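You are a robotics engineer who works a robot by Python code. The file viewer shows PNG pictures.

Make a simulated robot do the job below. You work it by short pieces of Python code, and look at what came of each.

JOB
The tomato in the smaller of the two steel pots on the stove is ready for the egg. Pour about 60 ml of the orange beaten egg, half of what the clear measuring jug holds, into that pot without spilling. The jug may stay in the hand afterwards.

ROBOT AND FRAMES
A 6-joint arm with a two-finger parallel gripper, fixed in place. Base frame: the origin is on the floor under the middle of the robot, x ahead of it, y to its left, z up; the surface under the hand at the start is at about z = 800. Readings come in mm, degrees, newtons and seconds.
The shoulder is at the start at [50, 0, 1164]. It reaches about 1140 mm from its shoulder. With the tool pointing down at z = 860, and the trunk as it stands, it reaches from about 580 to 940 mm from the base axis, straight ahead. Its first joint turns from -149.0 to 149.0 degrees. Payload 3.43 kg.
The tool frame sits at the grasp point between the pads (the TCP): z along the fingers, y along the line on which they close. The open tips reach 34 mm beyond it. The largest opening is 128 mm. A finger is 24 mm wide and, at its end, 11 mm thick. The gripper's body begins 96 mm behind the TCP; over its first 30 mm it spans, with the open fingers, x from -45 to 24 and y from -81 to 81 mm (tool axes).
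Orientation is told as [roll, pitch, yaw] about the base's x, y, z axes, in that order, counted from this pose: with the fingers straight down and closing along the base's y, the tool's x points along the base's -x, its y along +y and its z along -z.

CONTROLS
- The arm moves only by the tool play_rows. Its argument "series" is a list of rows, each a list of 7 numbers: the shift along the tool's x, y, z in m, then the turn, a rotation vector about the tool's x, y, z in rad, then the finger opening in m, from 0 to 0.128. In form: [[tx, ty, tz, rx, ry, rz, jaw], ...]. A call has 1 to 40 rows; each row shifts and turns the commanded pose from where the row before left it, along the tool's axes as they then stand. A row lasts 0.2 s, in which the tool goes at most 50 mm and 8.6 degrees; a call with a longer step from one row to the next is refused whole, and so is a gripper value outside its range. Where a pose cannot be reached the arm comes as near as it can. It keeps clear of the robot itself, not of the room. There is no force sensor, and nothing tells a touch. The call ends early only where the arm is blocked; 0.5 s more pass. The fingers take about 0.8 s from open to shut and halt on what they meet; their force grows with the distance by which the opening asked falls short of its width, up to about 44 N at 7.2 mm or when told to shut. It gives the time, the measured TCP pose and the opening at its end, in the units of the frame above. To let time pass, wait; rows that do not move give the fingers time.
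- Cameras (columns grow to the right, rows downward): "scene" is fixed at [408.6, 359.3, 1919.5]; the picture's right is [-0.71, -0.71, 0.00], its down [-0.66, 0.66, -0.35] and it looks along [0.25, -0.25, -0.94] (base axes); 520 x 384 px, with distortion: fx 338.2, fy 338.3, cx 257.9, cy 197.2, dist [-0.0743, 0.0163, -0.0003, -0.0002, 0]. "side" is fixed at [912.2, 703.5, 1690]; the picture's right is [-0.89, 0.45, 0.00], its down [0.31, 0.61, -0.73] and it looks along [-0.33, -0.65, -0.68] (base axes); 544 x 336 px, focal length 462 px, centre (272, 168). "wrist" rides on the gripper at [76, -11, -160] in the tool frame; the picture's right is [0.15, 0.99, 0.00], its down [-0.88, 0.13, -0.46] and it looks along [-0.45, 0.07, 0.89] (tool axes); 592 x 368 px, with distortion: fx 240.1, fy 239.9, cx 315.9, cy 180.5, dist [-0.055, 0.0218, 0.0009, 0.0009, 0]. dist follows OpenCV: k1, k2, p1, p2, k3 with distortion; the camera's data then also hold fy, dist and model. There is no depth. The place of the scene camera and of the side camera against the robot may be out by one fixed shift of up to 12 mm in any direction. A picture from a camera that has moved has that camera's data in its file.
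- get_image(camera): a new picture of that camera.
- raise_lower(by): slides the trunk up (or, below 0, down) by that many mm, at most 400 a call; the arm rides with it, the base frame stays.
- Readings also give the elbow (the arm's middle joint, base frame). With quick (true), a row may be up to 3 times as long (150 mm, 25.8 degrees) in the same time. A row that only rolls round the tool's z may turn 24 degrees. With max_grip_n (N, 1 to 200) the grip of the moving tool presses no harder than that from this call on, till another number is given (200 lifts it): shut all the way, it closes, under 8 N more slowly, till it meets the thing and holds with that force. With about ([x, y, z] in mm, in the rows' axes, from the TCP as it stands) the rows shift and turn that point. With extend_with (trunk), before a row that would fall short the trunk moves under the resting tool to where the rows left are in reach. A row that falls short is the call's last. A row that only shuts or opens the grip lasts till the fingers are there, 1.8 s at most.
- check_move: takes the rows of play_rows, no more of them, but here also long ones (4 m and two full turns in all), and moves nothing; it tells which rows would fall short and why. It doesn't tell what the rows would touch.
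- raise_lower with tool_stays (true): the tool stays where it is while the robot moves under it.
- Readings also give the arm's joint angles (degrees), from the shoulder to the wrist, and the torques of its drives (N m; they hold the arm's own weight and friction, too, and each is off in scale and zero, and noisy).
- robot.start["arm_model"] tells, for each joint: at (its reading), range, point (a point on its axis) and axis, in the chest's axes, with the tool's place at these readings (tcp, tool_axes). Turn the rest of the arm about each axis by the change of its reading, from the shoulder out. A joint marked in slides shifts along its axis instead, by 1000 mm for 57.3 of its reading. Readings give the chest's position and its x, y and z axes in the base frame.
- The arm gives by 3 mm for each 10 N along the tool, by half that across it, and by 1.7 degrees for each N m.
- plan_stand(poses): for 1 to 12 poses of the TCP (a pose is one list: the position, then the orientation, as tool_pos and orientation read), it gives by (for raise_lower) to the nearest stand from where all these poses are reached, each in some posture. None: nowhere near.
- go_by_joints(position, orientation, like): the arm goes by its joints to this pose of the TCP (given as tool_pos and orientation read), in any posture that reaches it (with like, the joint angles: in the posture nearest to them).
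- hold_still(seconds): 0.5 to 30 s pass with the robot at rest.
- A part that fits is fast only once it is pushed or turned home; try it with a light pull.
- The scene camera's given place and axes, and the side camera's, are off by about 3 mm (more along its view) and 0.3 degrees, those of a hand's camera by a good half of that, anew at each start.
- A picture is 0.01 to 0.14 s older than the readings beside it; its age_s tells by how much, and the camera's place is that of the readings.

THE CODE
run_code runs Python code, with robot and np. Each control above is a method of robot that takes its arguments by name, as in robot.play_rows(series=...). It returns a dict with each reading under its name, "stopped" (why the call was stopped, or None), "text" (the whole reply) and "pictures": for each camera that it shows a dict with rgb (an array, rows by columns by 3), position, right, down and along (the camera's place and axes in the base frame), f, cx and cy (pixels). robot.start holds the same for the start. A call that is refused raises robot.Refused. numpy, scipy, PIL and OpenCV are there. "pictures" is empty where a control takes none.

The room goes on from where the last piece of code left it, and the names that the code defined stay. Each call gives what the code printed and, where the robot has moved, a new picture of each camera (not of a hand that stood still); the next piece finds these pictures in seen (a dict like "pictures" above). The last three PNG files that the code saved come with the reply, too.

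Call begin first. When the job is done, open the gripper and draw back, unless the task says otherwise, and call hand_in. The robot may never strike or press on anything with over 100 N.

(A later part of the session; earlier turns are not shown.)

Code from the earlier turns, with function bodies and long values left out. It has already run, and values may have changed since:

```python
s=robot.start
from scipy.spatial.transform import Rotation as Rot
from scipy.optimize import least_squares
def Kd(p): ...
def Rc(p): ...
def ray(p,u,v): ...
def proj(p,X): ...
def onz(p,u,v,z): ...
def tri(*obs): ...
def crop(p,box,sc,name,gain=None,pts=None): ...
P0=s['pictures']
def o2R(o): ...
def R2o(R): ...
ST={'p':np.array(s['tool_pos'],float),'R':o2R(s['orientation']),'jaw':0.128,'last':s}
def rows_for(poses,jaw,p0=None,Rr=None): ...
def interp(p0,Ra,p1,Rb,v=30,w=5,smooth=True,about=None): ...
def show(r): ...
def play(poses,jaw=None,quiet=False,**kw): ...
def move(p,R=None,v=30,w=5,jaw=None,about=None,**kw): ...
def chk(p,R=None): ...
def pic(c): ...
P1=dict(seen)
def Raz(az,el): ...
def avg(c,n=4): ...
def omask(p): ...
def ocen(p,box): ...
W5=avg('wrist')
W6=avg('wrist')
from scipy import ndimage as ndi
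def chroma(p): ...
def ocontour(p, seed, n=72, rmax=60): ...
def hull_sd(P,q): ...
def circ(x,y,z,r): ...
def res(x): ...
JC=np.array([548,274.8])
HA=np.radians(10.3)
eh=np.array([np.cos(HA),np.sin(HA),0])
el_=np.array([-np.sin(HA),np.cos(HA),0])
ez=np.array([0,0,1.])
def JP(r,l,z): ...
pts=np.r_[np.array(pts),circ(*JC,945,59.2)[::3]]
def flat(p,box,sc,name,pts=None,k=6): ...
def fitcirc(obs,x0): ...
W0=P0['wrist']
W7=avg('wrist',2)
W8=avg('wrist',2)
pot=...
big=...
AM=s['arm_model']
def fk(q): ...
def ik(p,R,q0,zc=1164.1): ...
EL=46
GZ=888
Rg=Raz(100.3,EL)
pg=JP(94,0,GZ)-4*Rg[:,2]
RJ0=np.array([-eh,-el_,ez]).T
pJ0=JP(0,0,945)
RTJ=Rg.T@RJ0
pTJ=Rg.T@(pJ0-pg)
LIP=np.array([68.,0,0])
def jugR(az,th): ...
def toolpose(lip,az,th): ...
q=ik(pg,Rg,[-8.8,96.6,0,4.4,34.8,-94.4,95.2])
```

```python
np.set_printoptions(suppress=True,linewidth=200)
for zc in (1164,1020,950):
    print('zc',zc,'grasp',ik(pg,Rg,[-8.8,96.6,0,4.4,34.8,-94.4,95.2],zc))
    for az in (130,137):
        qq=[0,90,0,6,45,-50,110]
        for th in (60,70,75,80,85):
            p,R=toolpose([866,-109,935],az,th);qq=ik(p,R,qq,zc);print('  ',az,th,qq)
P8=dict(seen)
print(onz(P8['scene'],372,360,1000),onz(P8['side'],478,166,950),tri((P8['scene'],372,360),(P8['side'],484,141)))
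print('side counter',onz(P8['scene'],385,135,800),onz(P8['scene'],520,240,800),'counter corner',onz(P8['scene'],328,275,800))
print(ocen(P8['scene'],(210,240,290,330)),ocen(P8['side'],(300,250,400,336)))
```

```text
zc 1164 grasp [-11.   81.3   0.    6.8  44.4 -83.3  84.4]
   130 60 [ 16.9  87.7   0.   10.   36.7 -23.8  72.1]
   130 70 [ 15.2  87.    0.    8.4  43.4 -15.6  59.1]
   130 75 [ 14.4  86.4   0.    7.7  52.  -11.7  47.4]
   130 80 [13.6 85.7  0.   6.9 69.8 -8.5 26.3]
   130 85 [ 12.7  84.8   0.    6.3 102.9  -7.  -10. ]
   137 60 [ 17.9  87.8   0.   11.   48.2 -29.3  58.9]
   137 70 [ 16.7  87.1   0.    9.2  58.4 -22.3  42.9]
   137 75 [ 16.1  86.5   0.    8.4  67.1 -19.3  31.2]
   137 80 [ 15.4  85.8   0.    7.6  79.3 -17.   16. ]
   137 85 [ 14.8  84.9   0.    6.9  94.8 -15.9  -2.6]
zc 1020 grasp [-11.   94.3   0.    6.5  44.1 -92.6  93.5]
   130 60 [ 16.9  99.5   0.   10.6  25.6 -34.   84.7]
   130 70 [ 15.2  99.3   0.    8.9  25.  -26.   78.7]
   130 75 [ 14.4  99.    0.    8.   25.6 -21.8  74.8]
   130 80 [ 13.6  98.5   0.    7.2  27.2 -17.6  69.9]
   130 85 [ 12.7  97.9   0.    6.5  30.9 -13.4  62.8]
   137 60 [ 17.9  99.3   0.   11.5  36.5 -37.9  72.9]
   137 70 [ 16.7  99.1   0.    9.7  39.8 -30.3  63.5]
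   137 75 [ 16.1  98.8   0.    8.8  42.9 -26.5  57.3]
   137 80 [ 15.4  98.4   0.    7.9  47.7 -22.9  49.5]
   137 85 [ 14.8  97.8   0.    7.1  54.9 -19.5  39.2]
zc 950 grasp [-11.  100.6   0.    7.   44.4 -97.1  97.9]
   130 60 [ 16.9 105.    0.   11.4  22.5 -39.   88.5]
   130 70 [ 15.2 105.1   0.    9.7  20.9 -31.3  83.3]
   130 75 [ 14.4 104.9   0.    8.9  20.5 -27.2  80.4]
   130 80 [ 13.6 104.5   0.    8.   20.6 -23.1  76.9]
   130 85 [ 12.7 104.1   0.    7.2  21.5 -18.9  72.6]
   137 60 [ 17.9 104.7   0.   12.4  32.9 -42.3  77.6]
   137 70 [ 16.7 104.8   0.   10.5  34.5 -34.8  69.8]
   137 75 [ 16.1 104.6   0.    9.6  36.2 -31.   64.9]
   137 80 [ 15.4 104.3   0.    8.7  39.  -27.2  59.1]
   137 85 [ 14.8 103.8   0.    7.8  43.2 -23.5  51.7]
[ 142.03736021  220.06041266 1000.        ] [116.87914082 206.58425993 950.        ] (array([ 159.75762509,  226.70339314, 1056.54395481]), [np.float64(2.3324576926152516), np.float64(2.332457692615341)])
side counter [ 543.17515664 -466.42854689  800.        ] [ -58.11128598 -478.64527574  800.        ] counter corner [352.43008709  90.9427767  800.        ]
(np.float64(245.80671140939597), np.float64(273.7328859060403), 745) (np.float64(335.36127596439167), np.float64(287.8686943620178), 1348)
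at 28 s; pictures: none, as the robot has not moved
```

```python
move([700,80,1090],Raz(60,46),v=35,w=6)
r=robot.raise_lower(by=-170,tool_stays=True);show(r);print(r['chest position'],r['text'][:200])
ST['p']=np.array(r['tool_pos'],float);ST['R']=o2R(r['orientation'])
move(pg-150*Rg[:,2],Rg,v=25,w=5,jaw=0.028)
move(pg-85*Rg[:,2],Rg,v=15)
W9=avg('wrist')
crop(W9,(170,60,390,240),6,'a.png',gain=(50,200),pts=proj(W9,pts))
flat(W9,(270,90,370,200),10,'b.png',proj(W9,pts))
S=pic('scene');D=pic('side');print(ocen(S,(210,240,290,330)),ocen(D,(300,250,400,336)))
```

```text
t 31.1 pos [700.0, 79.4, 1090.6] ori [0.0, 43.8, -120.0] gap 127.9 J [6.9, 100.3, 0.0, 3.4, 40.1, -82.0, 114.0] stop None
t 34.1 pos [699.2, 79.5, 1092.0] ori [-0.1, 43.8, -120.0] gap 127.9 J [6.9, 115.6, 0.0, 6.3, 39.7, -93.8, 123.8] stop None
[-0.4, -0.2, 996.7] clock: 34.1
tool_pos: [699.2, 79.5, 1092.0]
orientation: [-0.1, 43.8, -120.0]
finger_gap: 127.9
joint angles: [6.9, 115.6, 0.0, 6.3, 39.7, -93.8, 123.8]
joint torques: [-0.84, 14.94, 0.25, 12.97, 0.55
t 37.1 pos [661.2, 187.9, 997.0] ori [0.6, 44.0, -79.5] gap 28.2 J [-1.7, 105.5, 0.0, 8.3, 45.9, -106.6, 94.7] stop None
t 39.0 pos [653.4, 230.5, 950.5] ori [0.6, 44.0, -79.5] gap 28.2 J [-5.7, 101.7, 0.0, 7.3, 44.9, -101.1, 94.8] stop None
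(np.float64(245.77183833116038), np.float64(273.82268578878745), 767) (np.float64(335.6940671908506), np.float64(288.08934953538244), 1399)
at 39 s; pictures: scene, wrist, side, a.png, b.png
```

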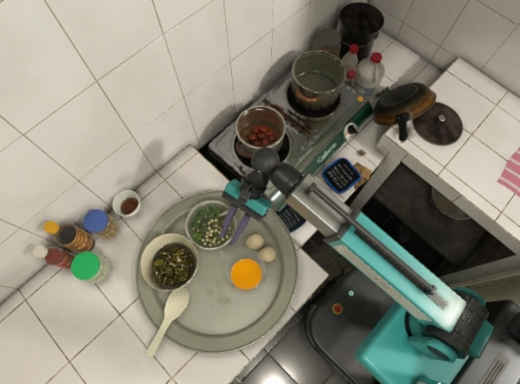

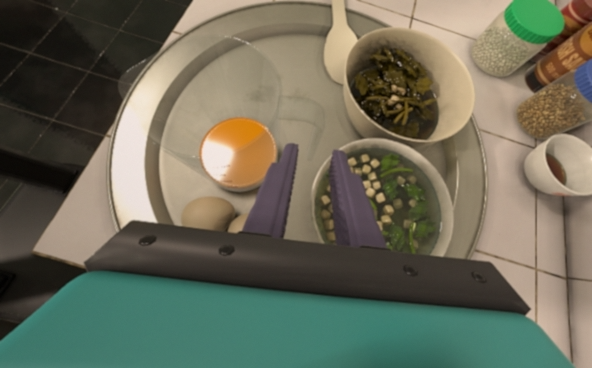

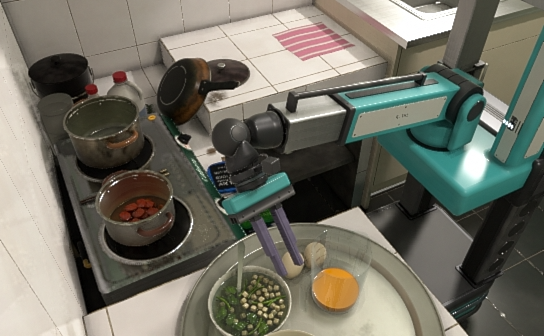

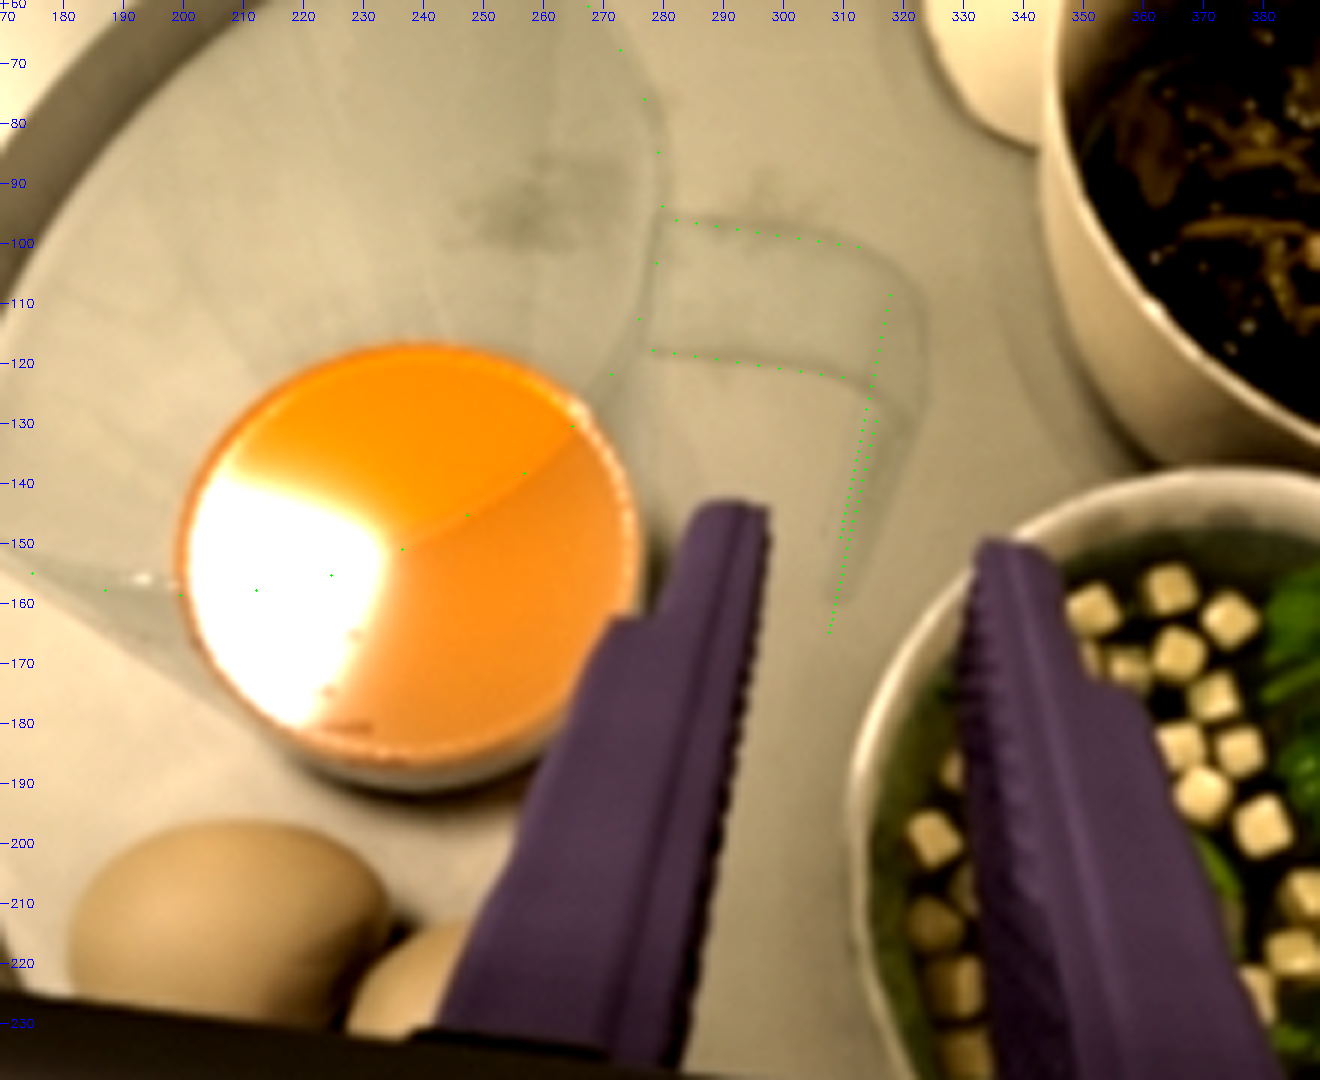

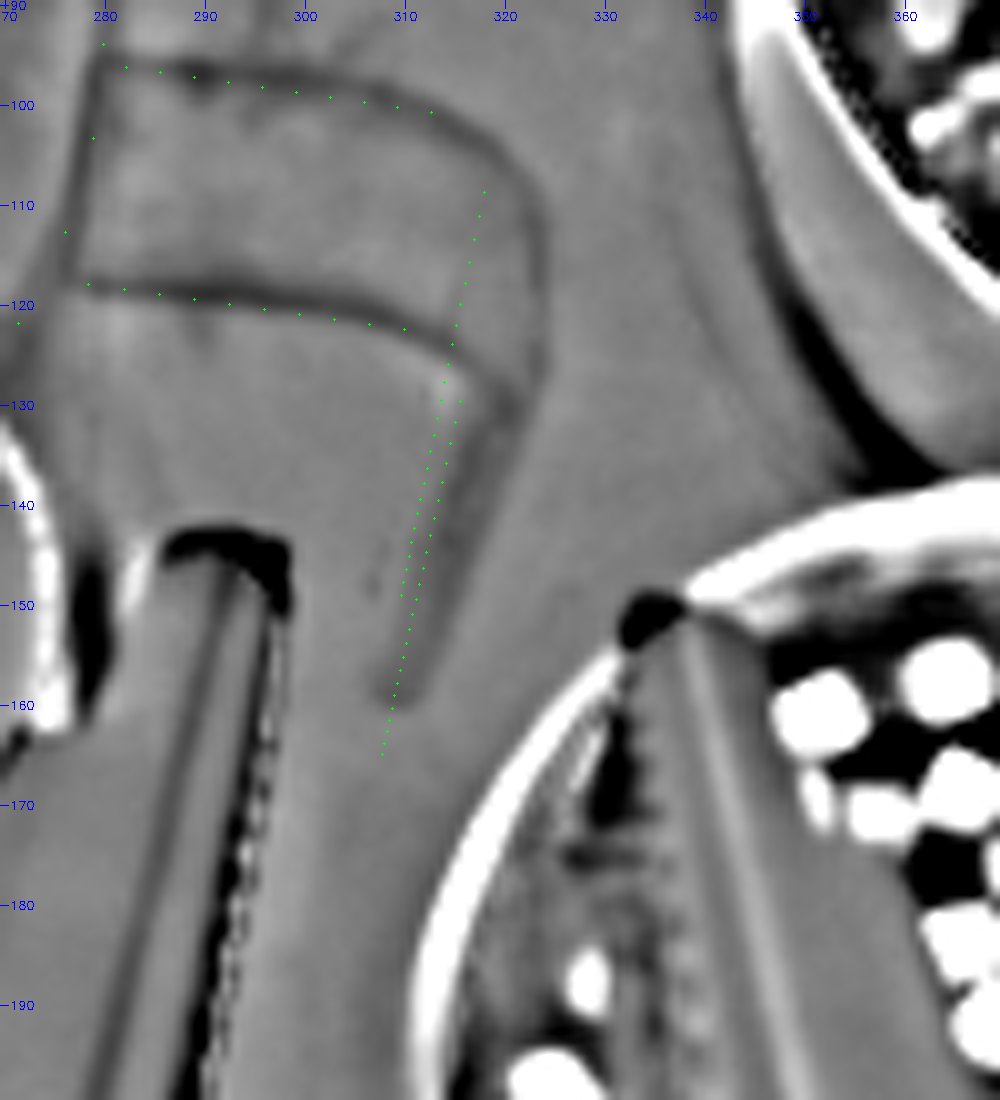

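```python
GZ=892
pg=JP(95.3,0,GZ)-4*Rg[:,2]
move(pg-45*Rg[:,2],Rg,v=12,jaw=0.021)
W10=avg('wrist',2)
pts2=np.array([JP(r_,l,z) for z in np.arange(848,926,6) for l in (-11,11) for r_ in (93,99)])
flat(W10,(270,90,370,200),10,'a.png',proj(W10,pts2))
crop(W10,(170,60,390,240),6,'b.png',gain=(50,200))
```

```text
t 40.3 pos [648.0, 258.2, 926.1] ori [0.6, 44.0, -79.6] gap 21.1 J [-8.2, 99.6, 0.0, 7.0, 44.5, -97.9, 95.1] stop None
at 40 s; pictures: scene, wrist, side, a.png, b.png
```

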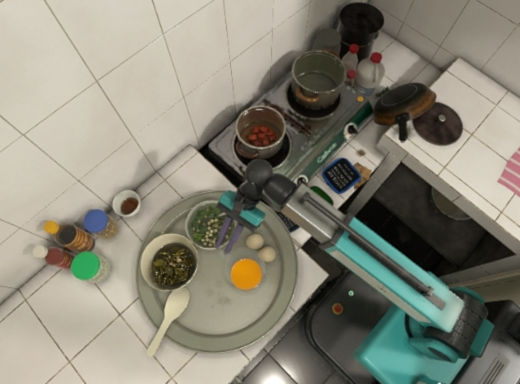

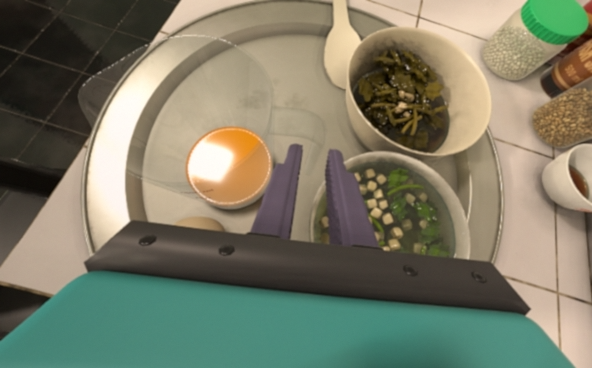

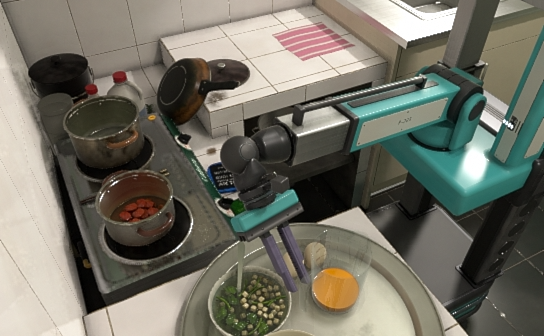

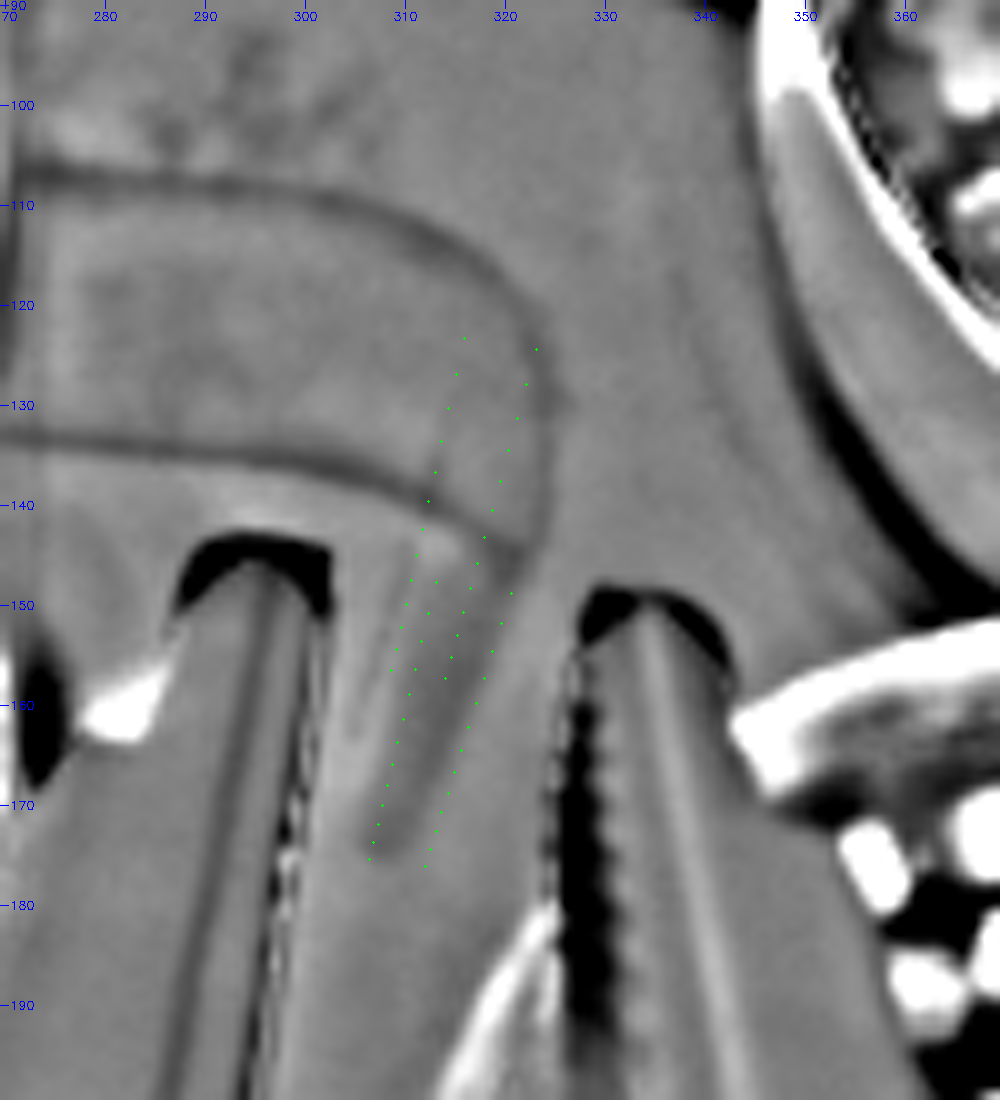

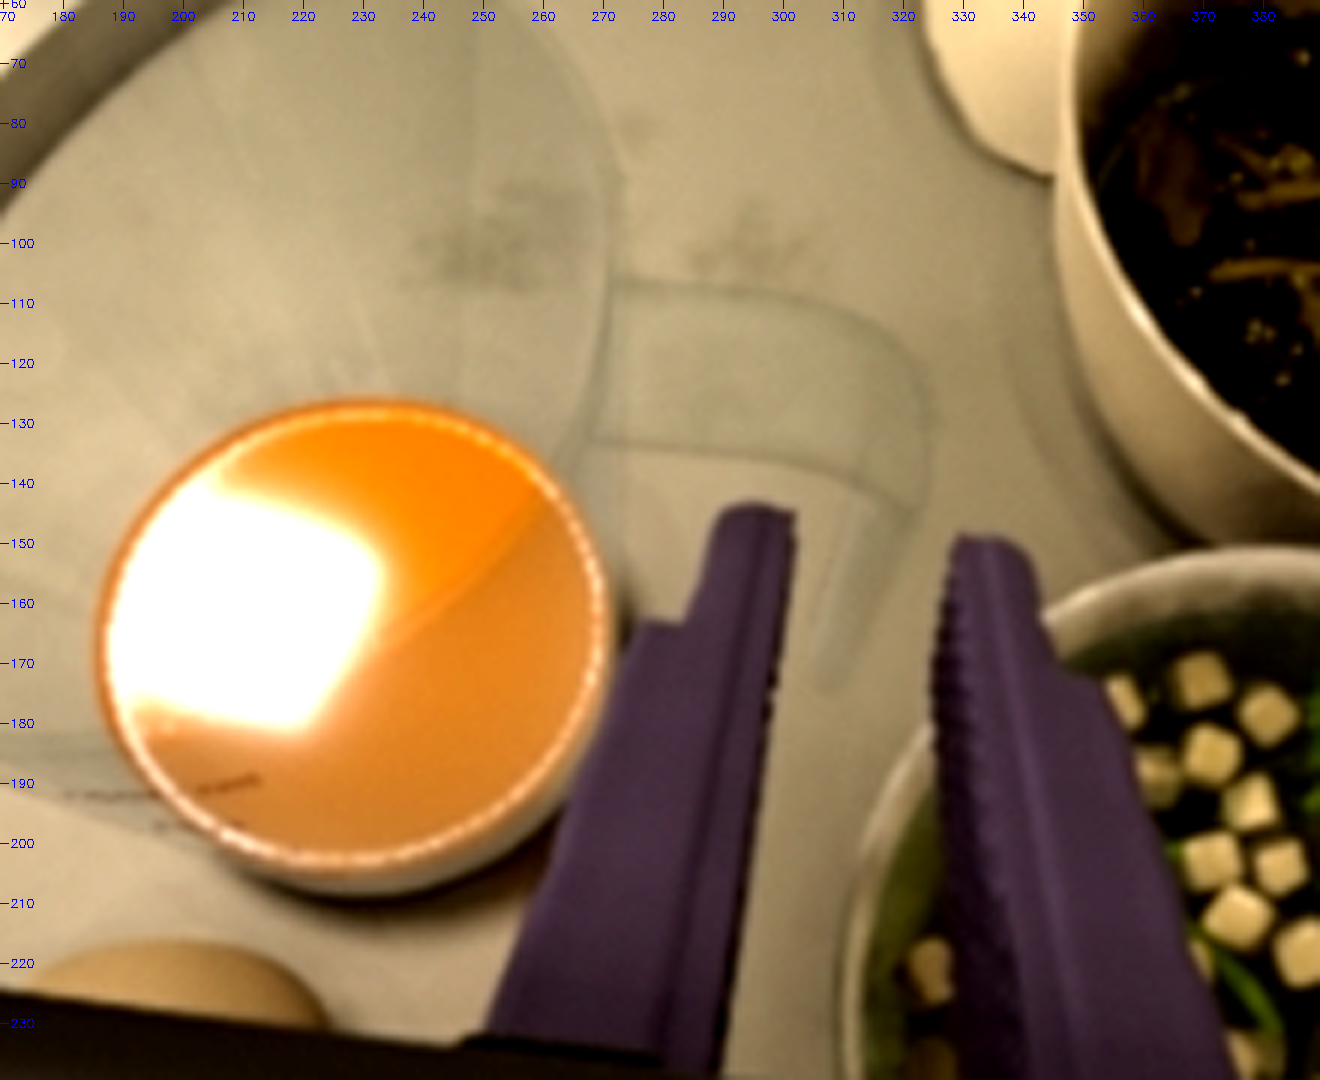

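```python
Rg2=Rot.from_rotvec(el_*np.radians(1.0)).as_matrix()@Rg
pg=JP(94.8,0,GZ)-4*Rg2[:,2]
r=move(pg,Rg2,v=8)
print(r['joint torques'])
W11=avg('wrist',3);S=pic('scene');D=pic('side');print(ocen(S,(210,240,290,330)),ocen(D,(300,250,400,336)))
crop(W11,(0,20,390,260),4,'a.png',gain=(30,220))
crop(D,(200,170,400,336),6,'b.png')
```

```text
t 42.5 pos [643.8, 290.7, 894.2] ori [-1.0, 43.9, -80.6] gap 21.1 J [-11.1, 96.7, 0.0, 6.9, 44.1, -94.6, 95.9] stop None
[-1.0, 16.69, 0.24, 3.46, 0.66, 0.23, 0.06]
(np.float64(245.78486055776892), np.float64(273.9176626826029), 753) (np.float64(336.3517550410754), np.float64(288.0336071695295), 1339)
at 43 s; pictures: scene, wrist, side, a.png, b.png
```

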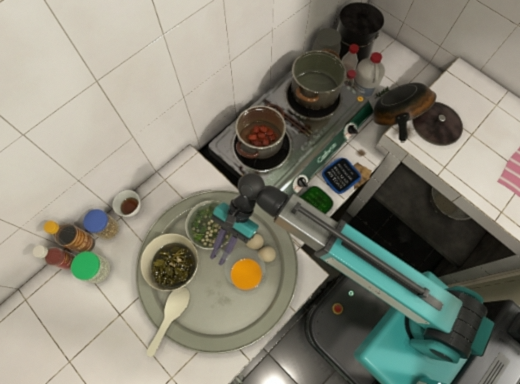

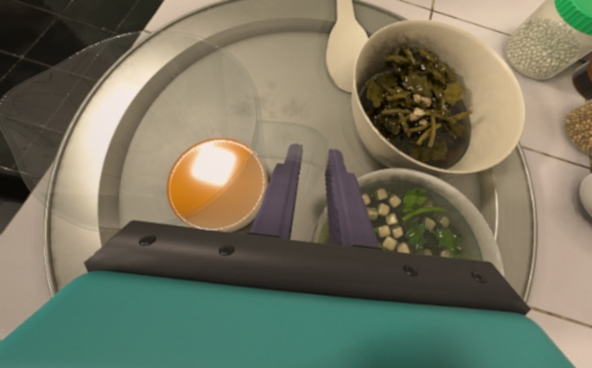

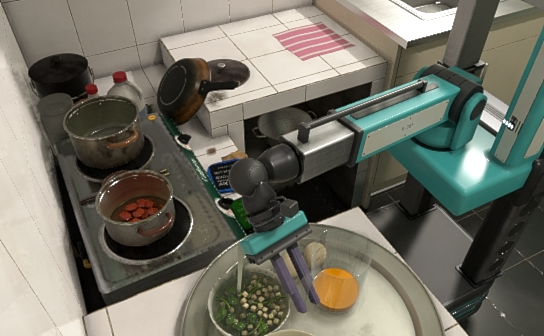

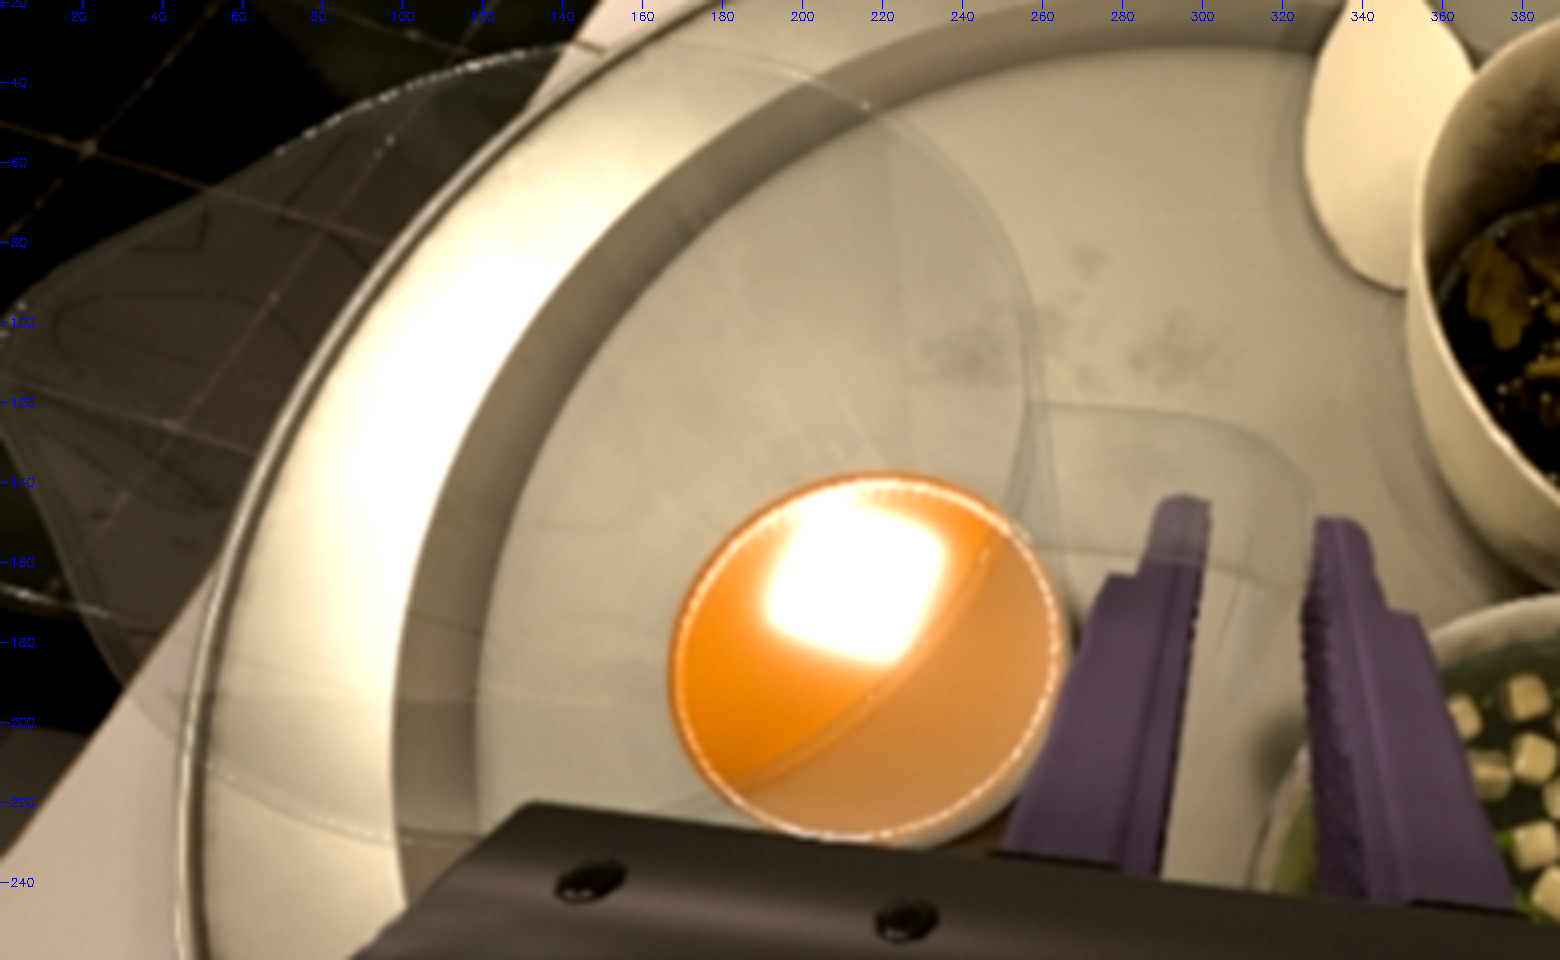

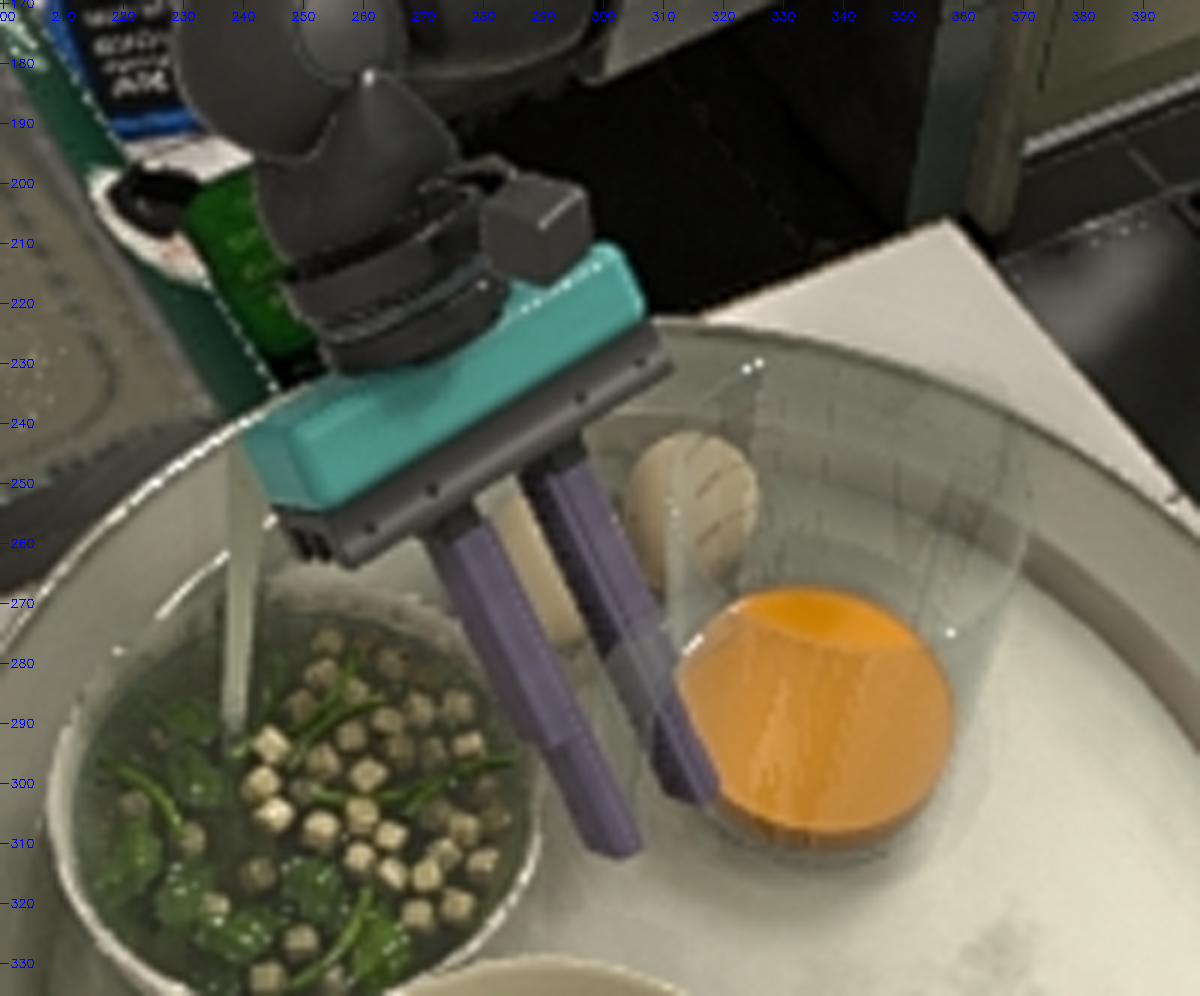

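```python
r=play([(ST['p'],ST['R'])]*3,jaw=0.012)
r=play([(ST['p'],ST['R'])]*5,jaw=0.0)
W12=avg('wrist',2)
r=move(ST['p']+[0,0,20],v=4);print(r['joint torques'])
robot.hold_still(seconds=1)
W13=avg('wrist',3)
crop(W12,(0,20,390,260),3,'a.png',gain=(30,220))
crop(W13,(0,20,390,260),3,'b.png',gain=(30,220))
D=pic('side');crop(D,(200,170,400,336),6,'c.png')
```

```text
t 43.7 pos [644.2, 290.4, 894.1] ori [-1.0, 43.9, -80.6] gap 12.3 J [-11.1, 96.7, 0.0, 7.0, 44.1, -94.6, 95.9] stop None
t 45.3 pos [643.8, 290.2, 894.5] ori [-2.2, 43.8, -81.4] gap 9.4 J [-11.0, 96.7, 0.0, 7.1, 44.2, -95.3, 96.4] stop None
t 47.2 pos [642.1, 289.8, 912.9] ori [-0.9, 44.0, -80.5] gap 9.4 J [-11.0, 98.5, 0.0, 7.1, 44.2, -95.9, 97.0] stop None
[-0.48, 18.35, 0.08, 5.39, 1.25, -0.1, 0.16]
at 48 s; pictures: scene, wrist, side, a.png, b.png, c.png
```

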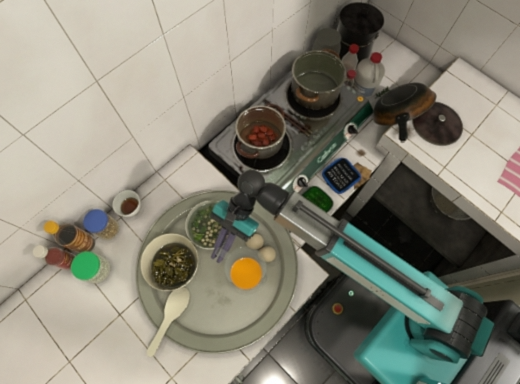

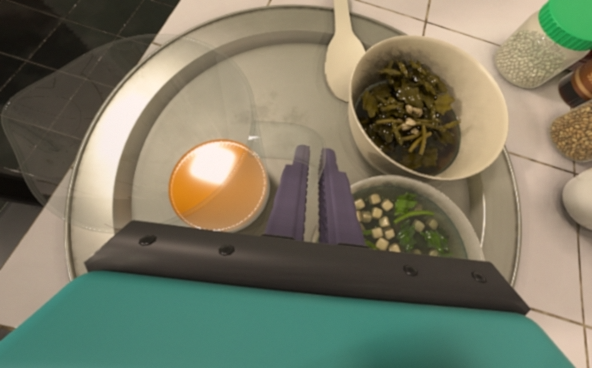

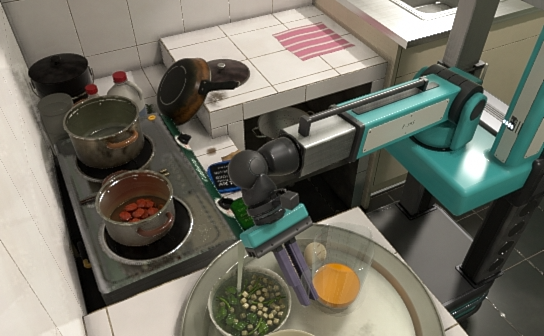

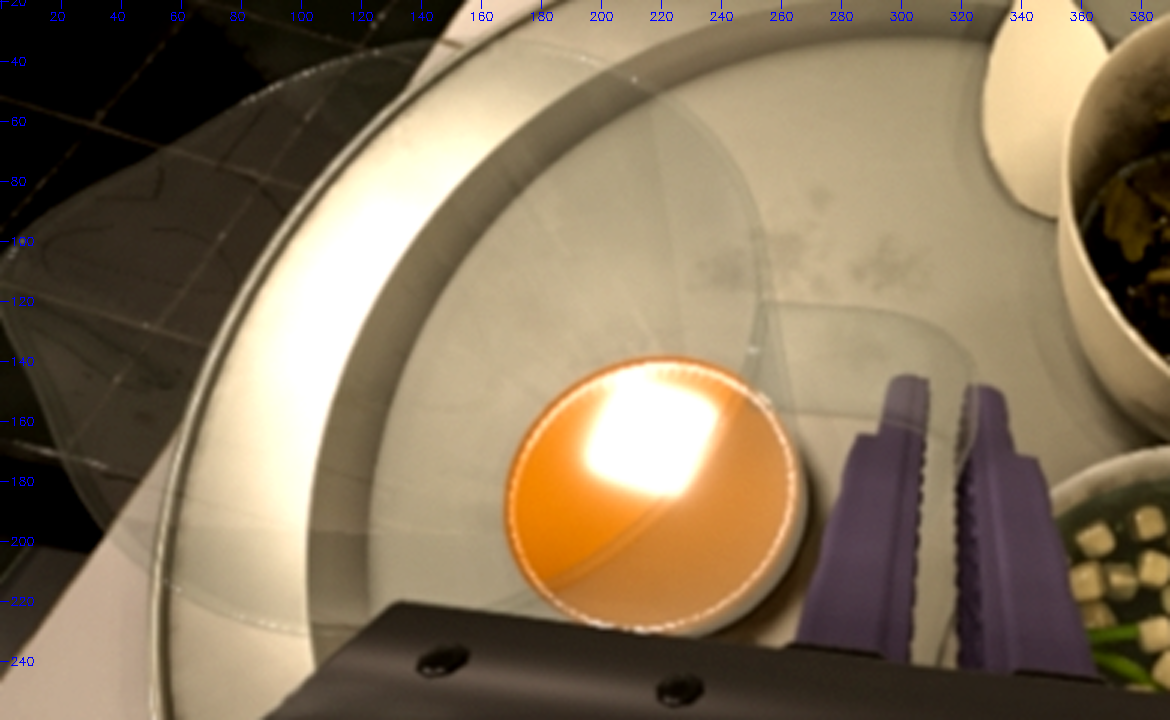

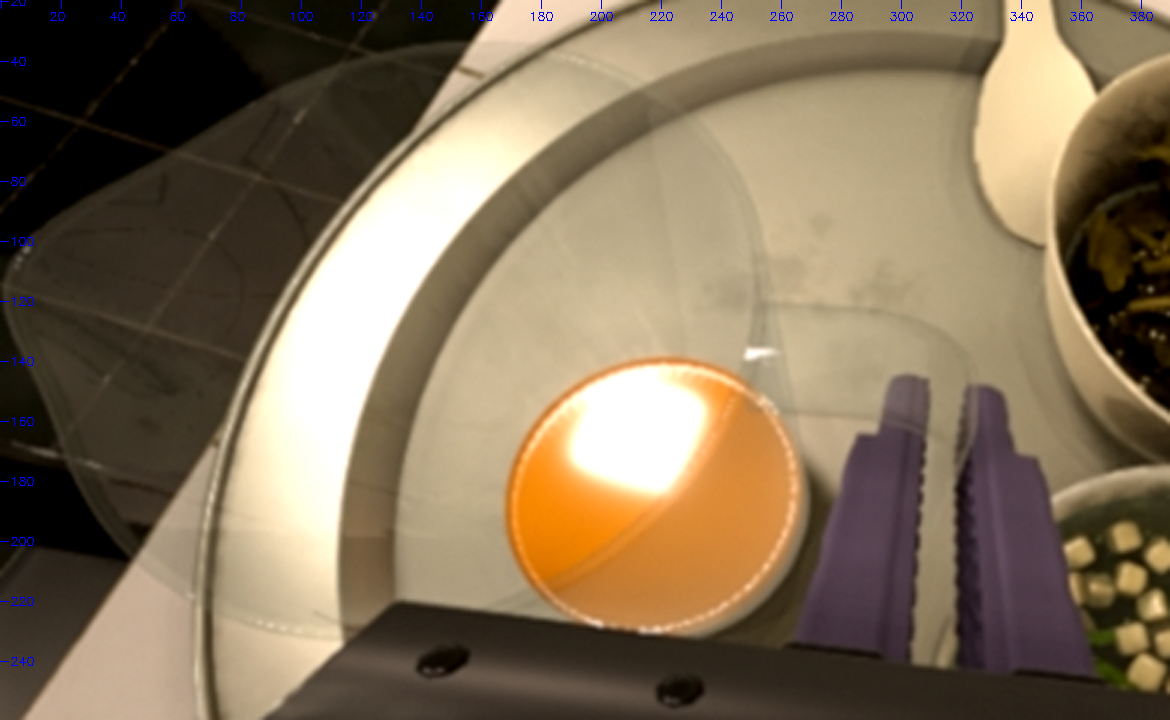

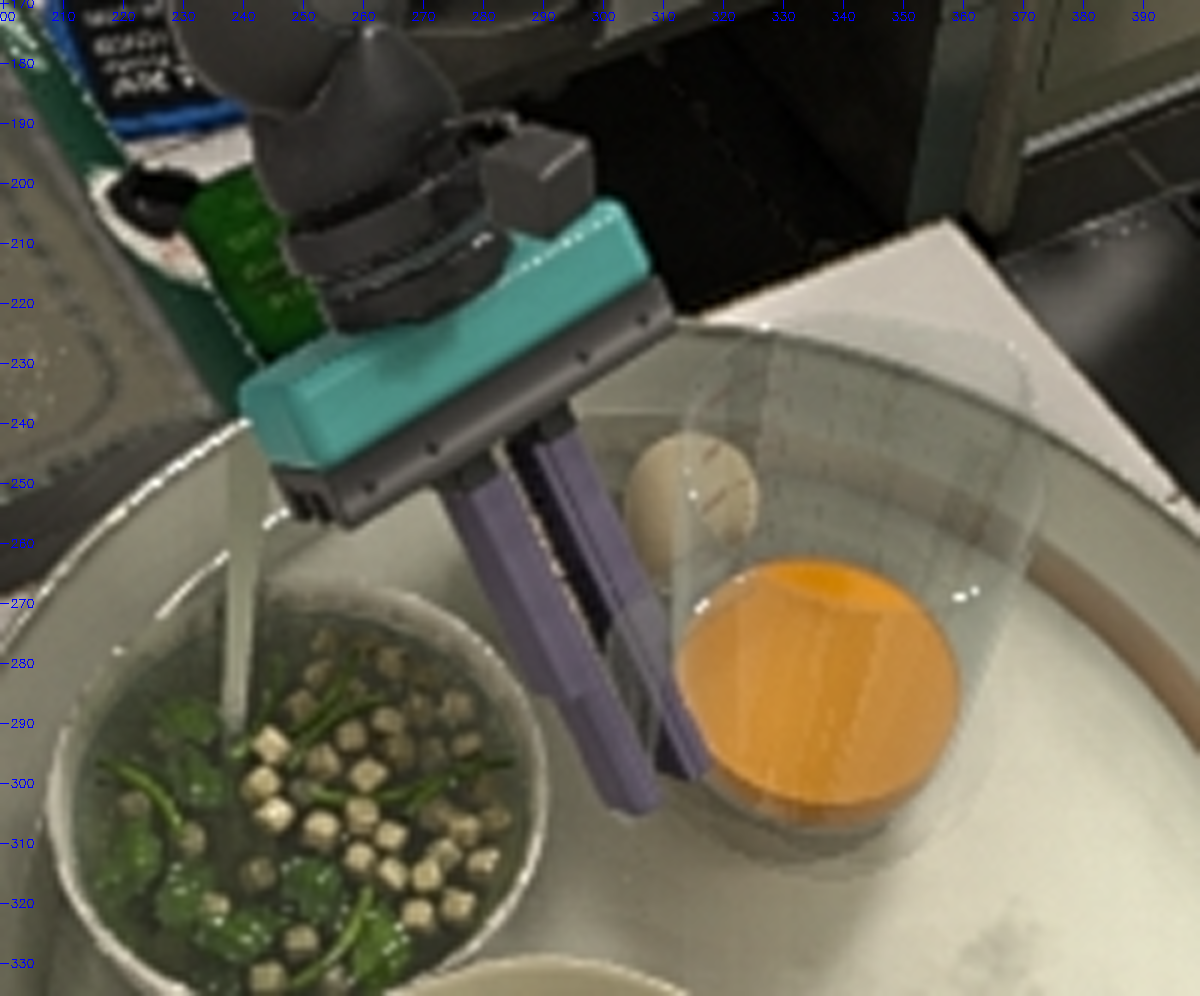

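```python
r=move(ST['p']+[0,0,150],v=14)
r=robot.hold_still(seconds=1);show(r)
def snap(n=3):
    r=robot.get_image(camera='wrist'); 
    w=avg('wrist',n)
    r=ST['last']
    return w
W14=avg('wrist',4)
print(robot.get_image(camera='wrist').keys())
crop(W14,(0,20,300,250),5,'a.png',gain=(0,200))
flat(W14,(0,20,300,250),5,'b.png')
```

```text
t 51.9 pos [643.7, 288.6, 1063.9] ori [-1.0, 44.0, -80.5] gap 9.4 J [-11.0, 111.0, 0.0, 9.3, 45.9, -104.8, 106.1] stop None
t 52.9 pos [643.7, 288.6, 1063.6] ori [-0.9, 44.0, -80.5] gap 9.4 J [-11.0, 111.0, 0.0, 9.3, 45.9, -104.8, 106.1] stop None
dict_keys(['stopped', 'text', 'taken', 'pictures'])
at 53 s; pictures: scene, wrist, side, a.png, b.png
```

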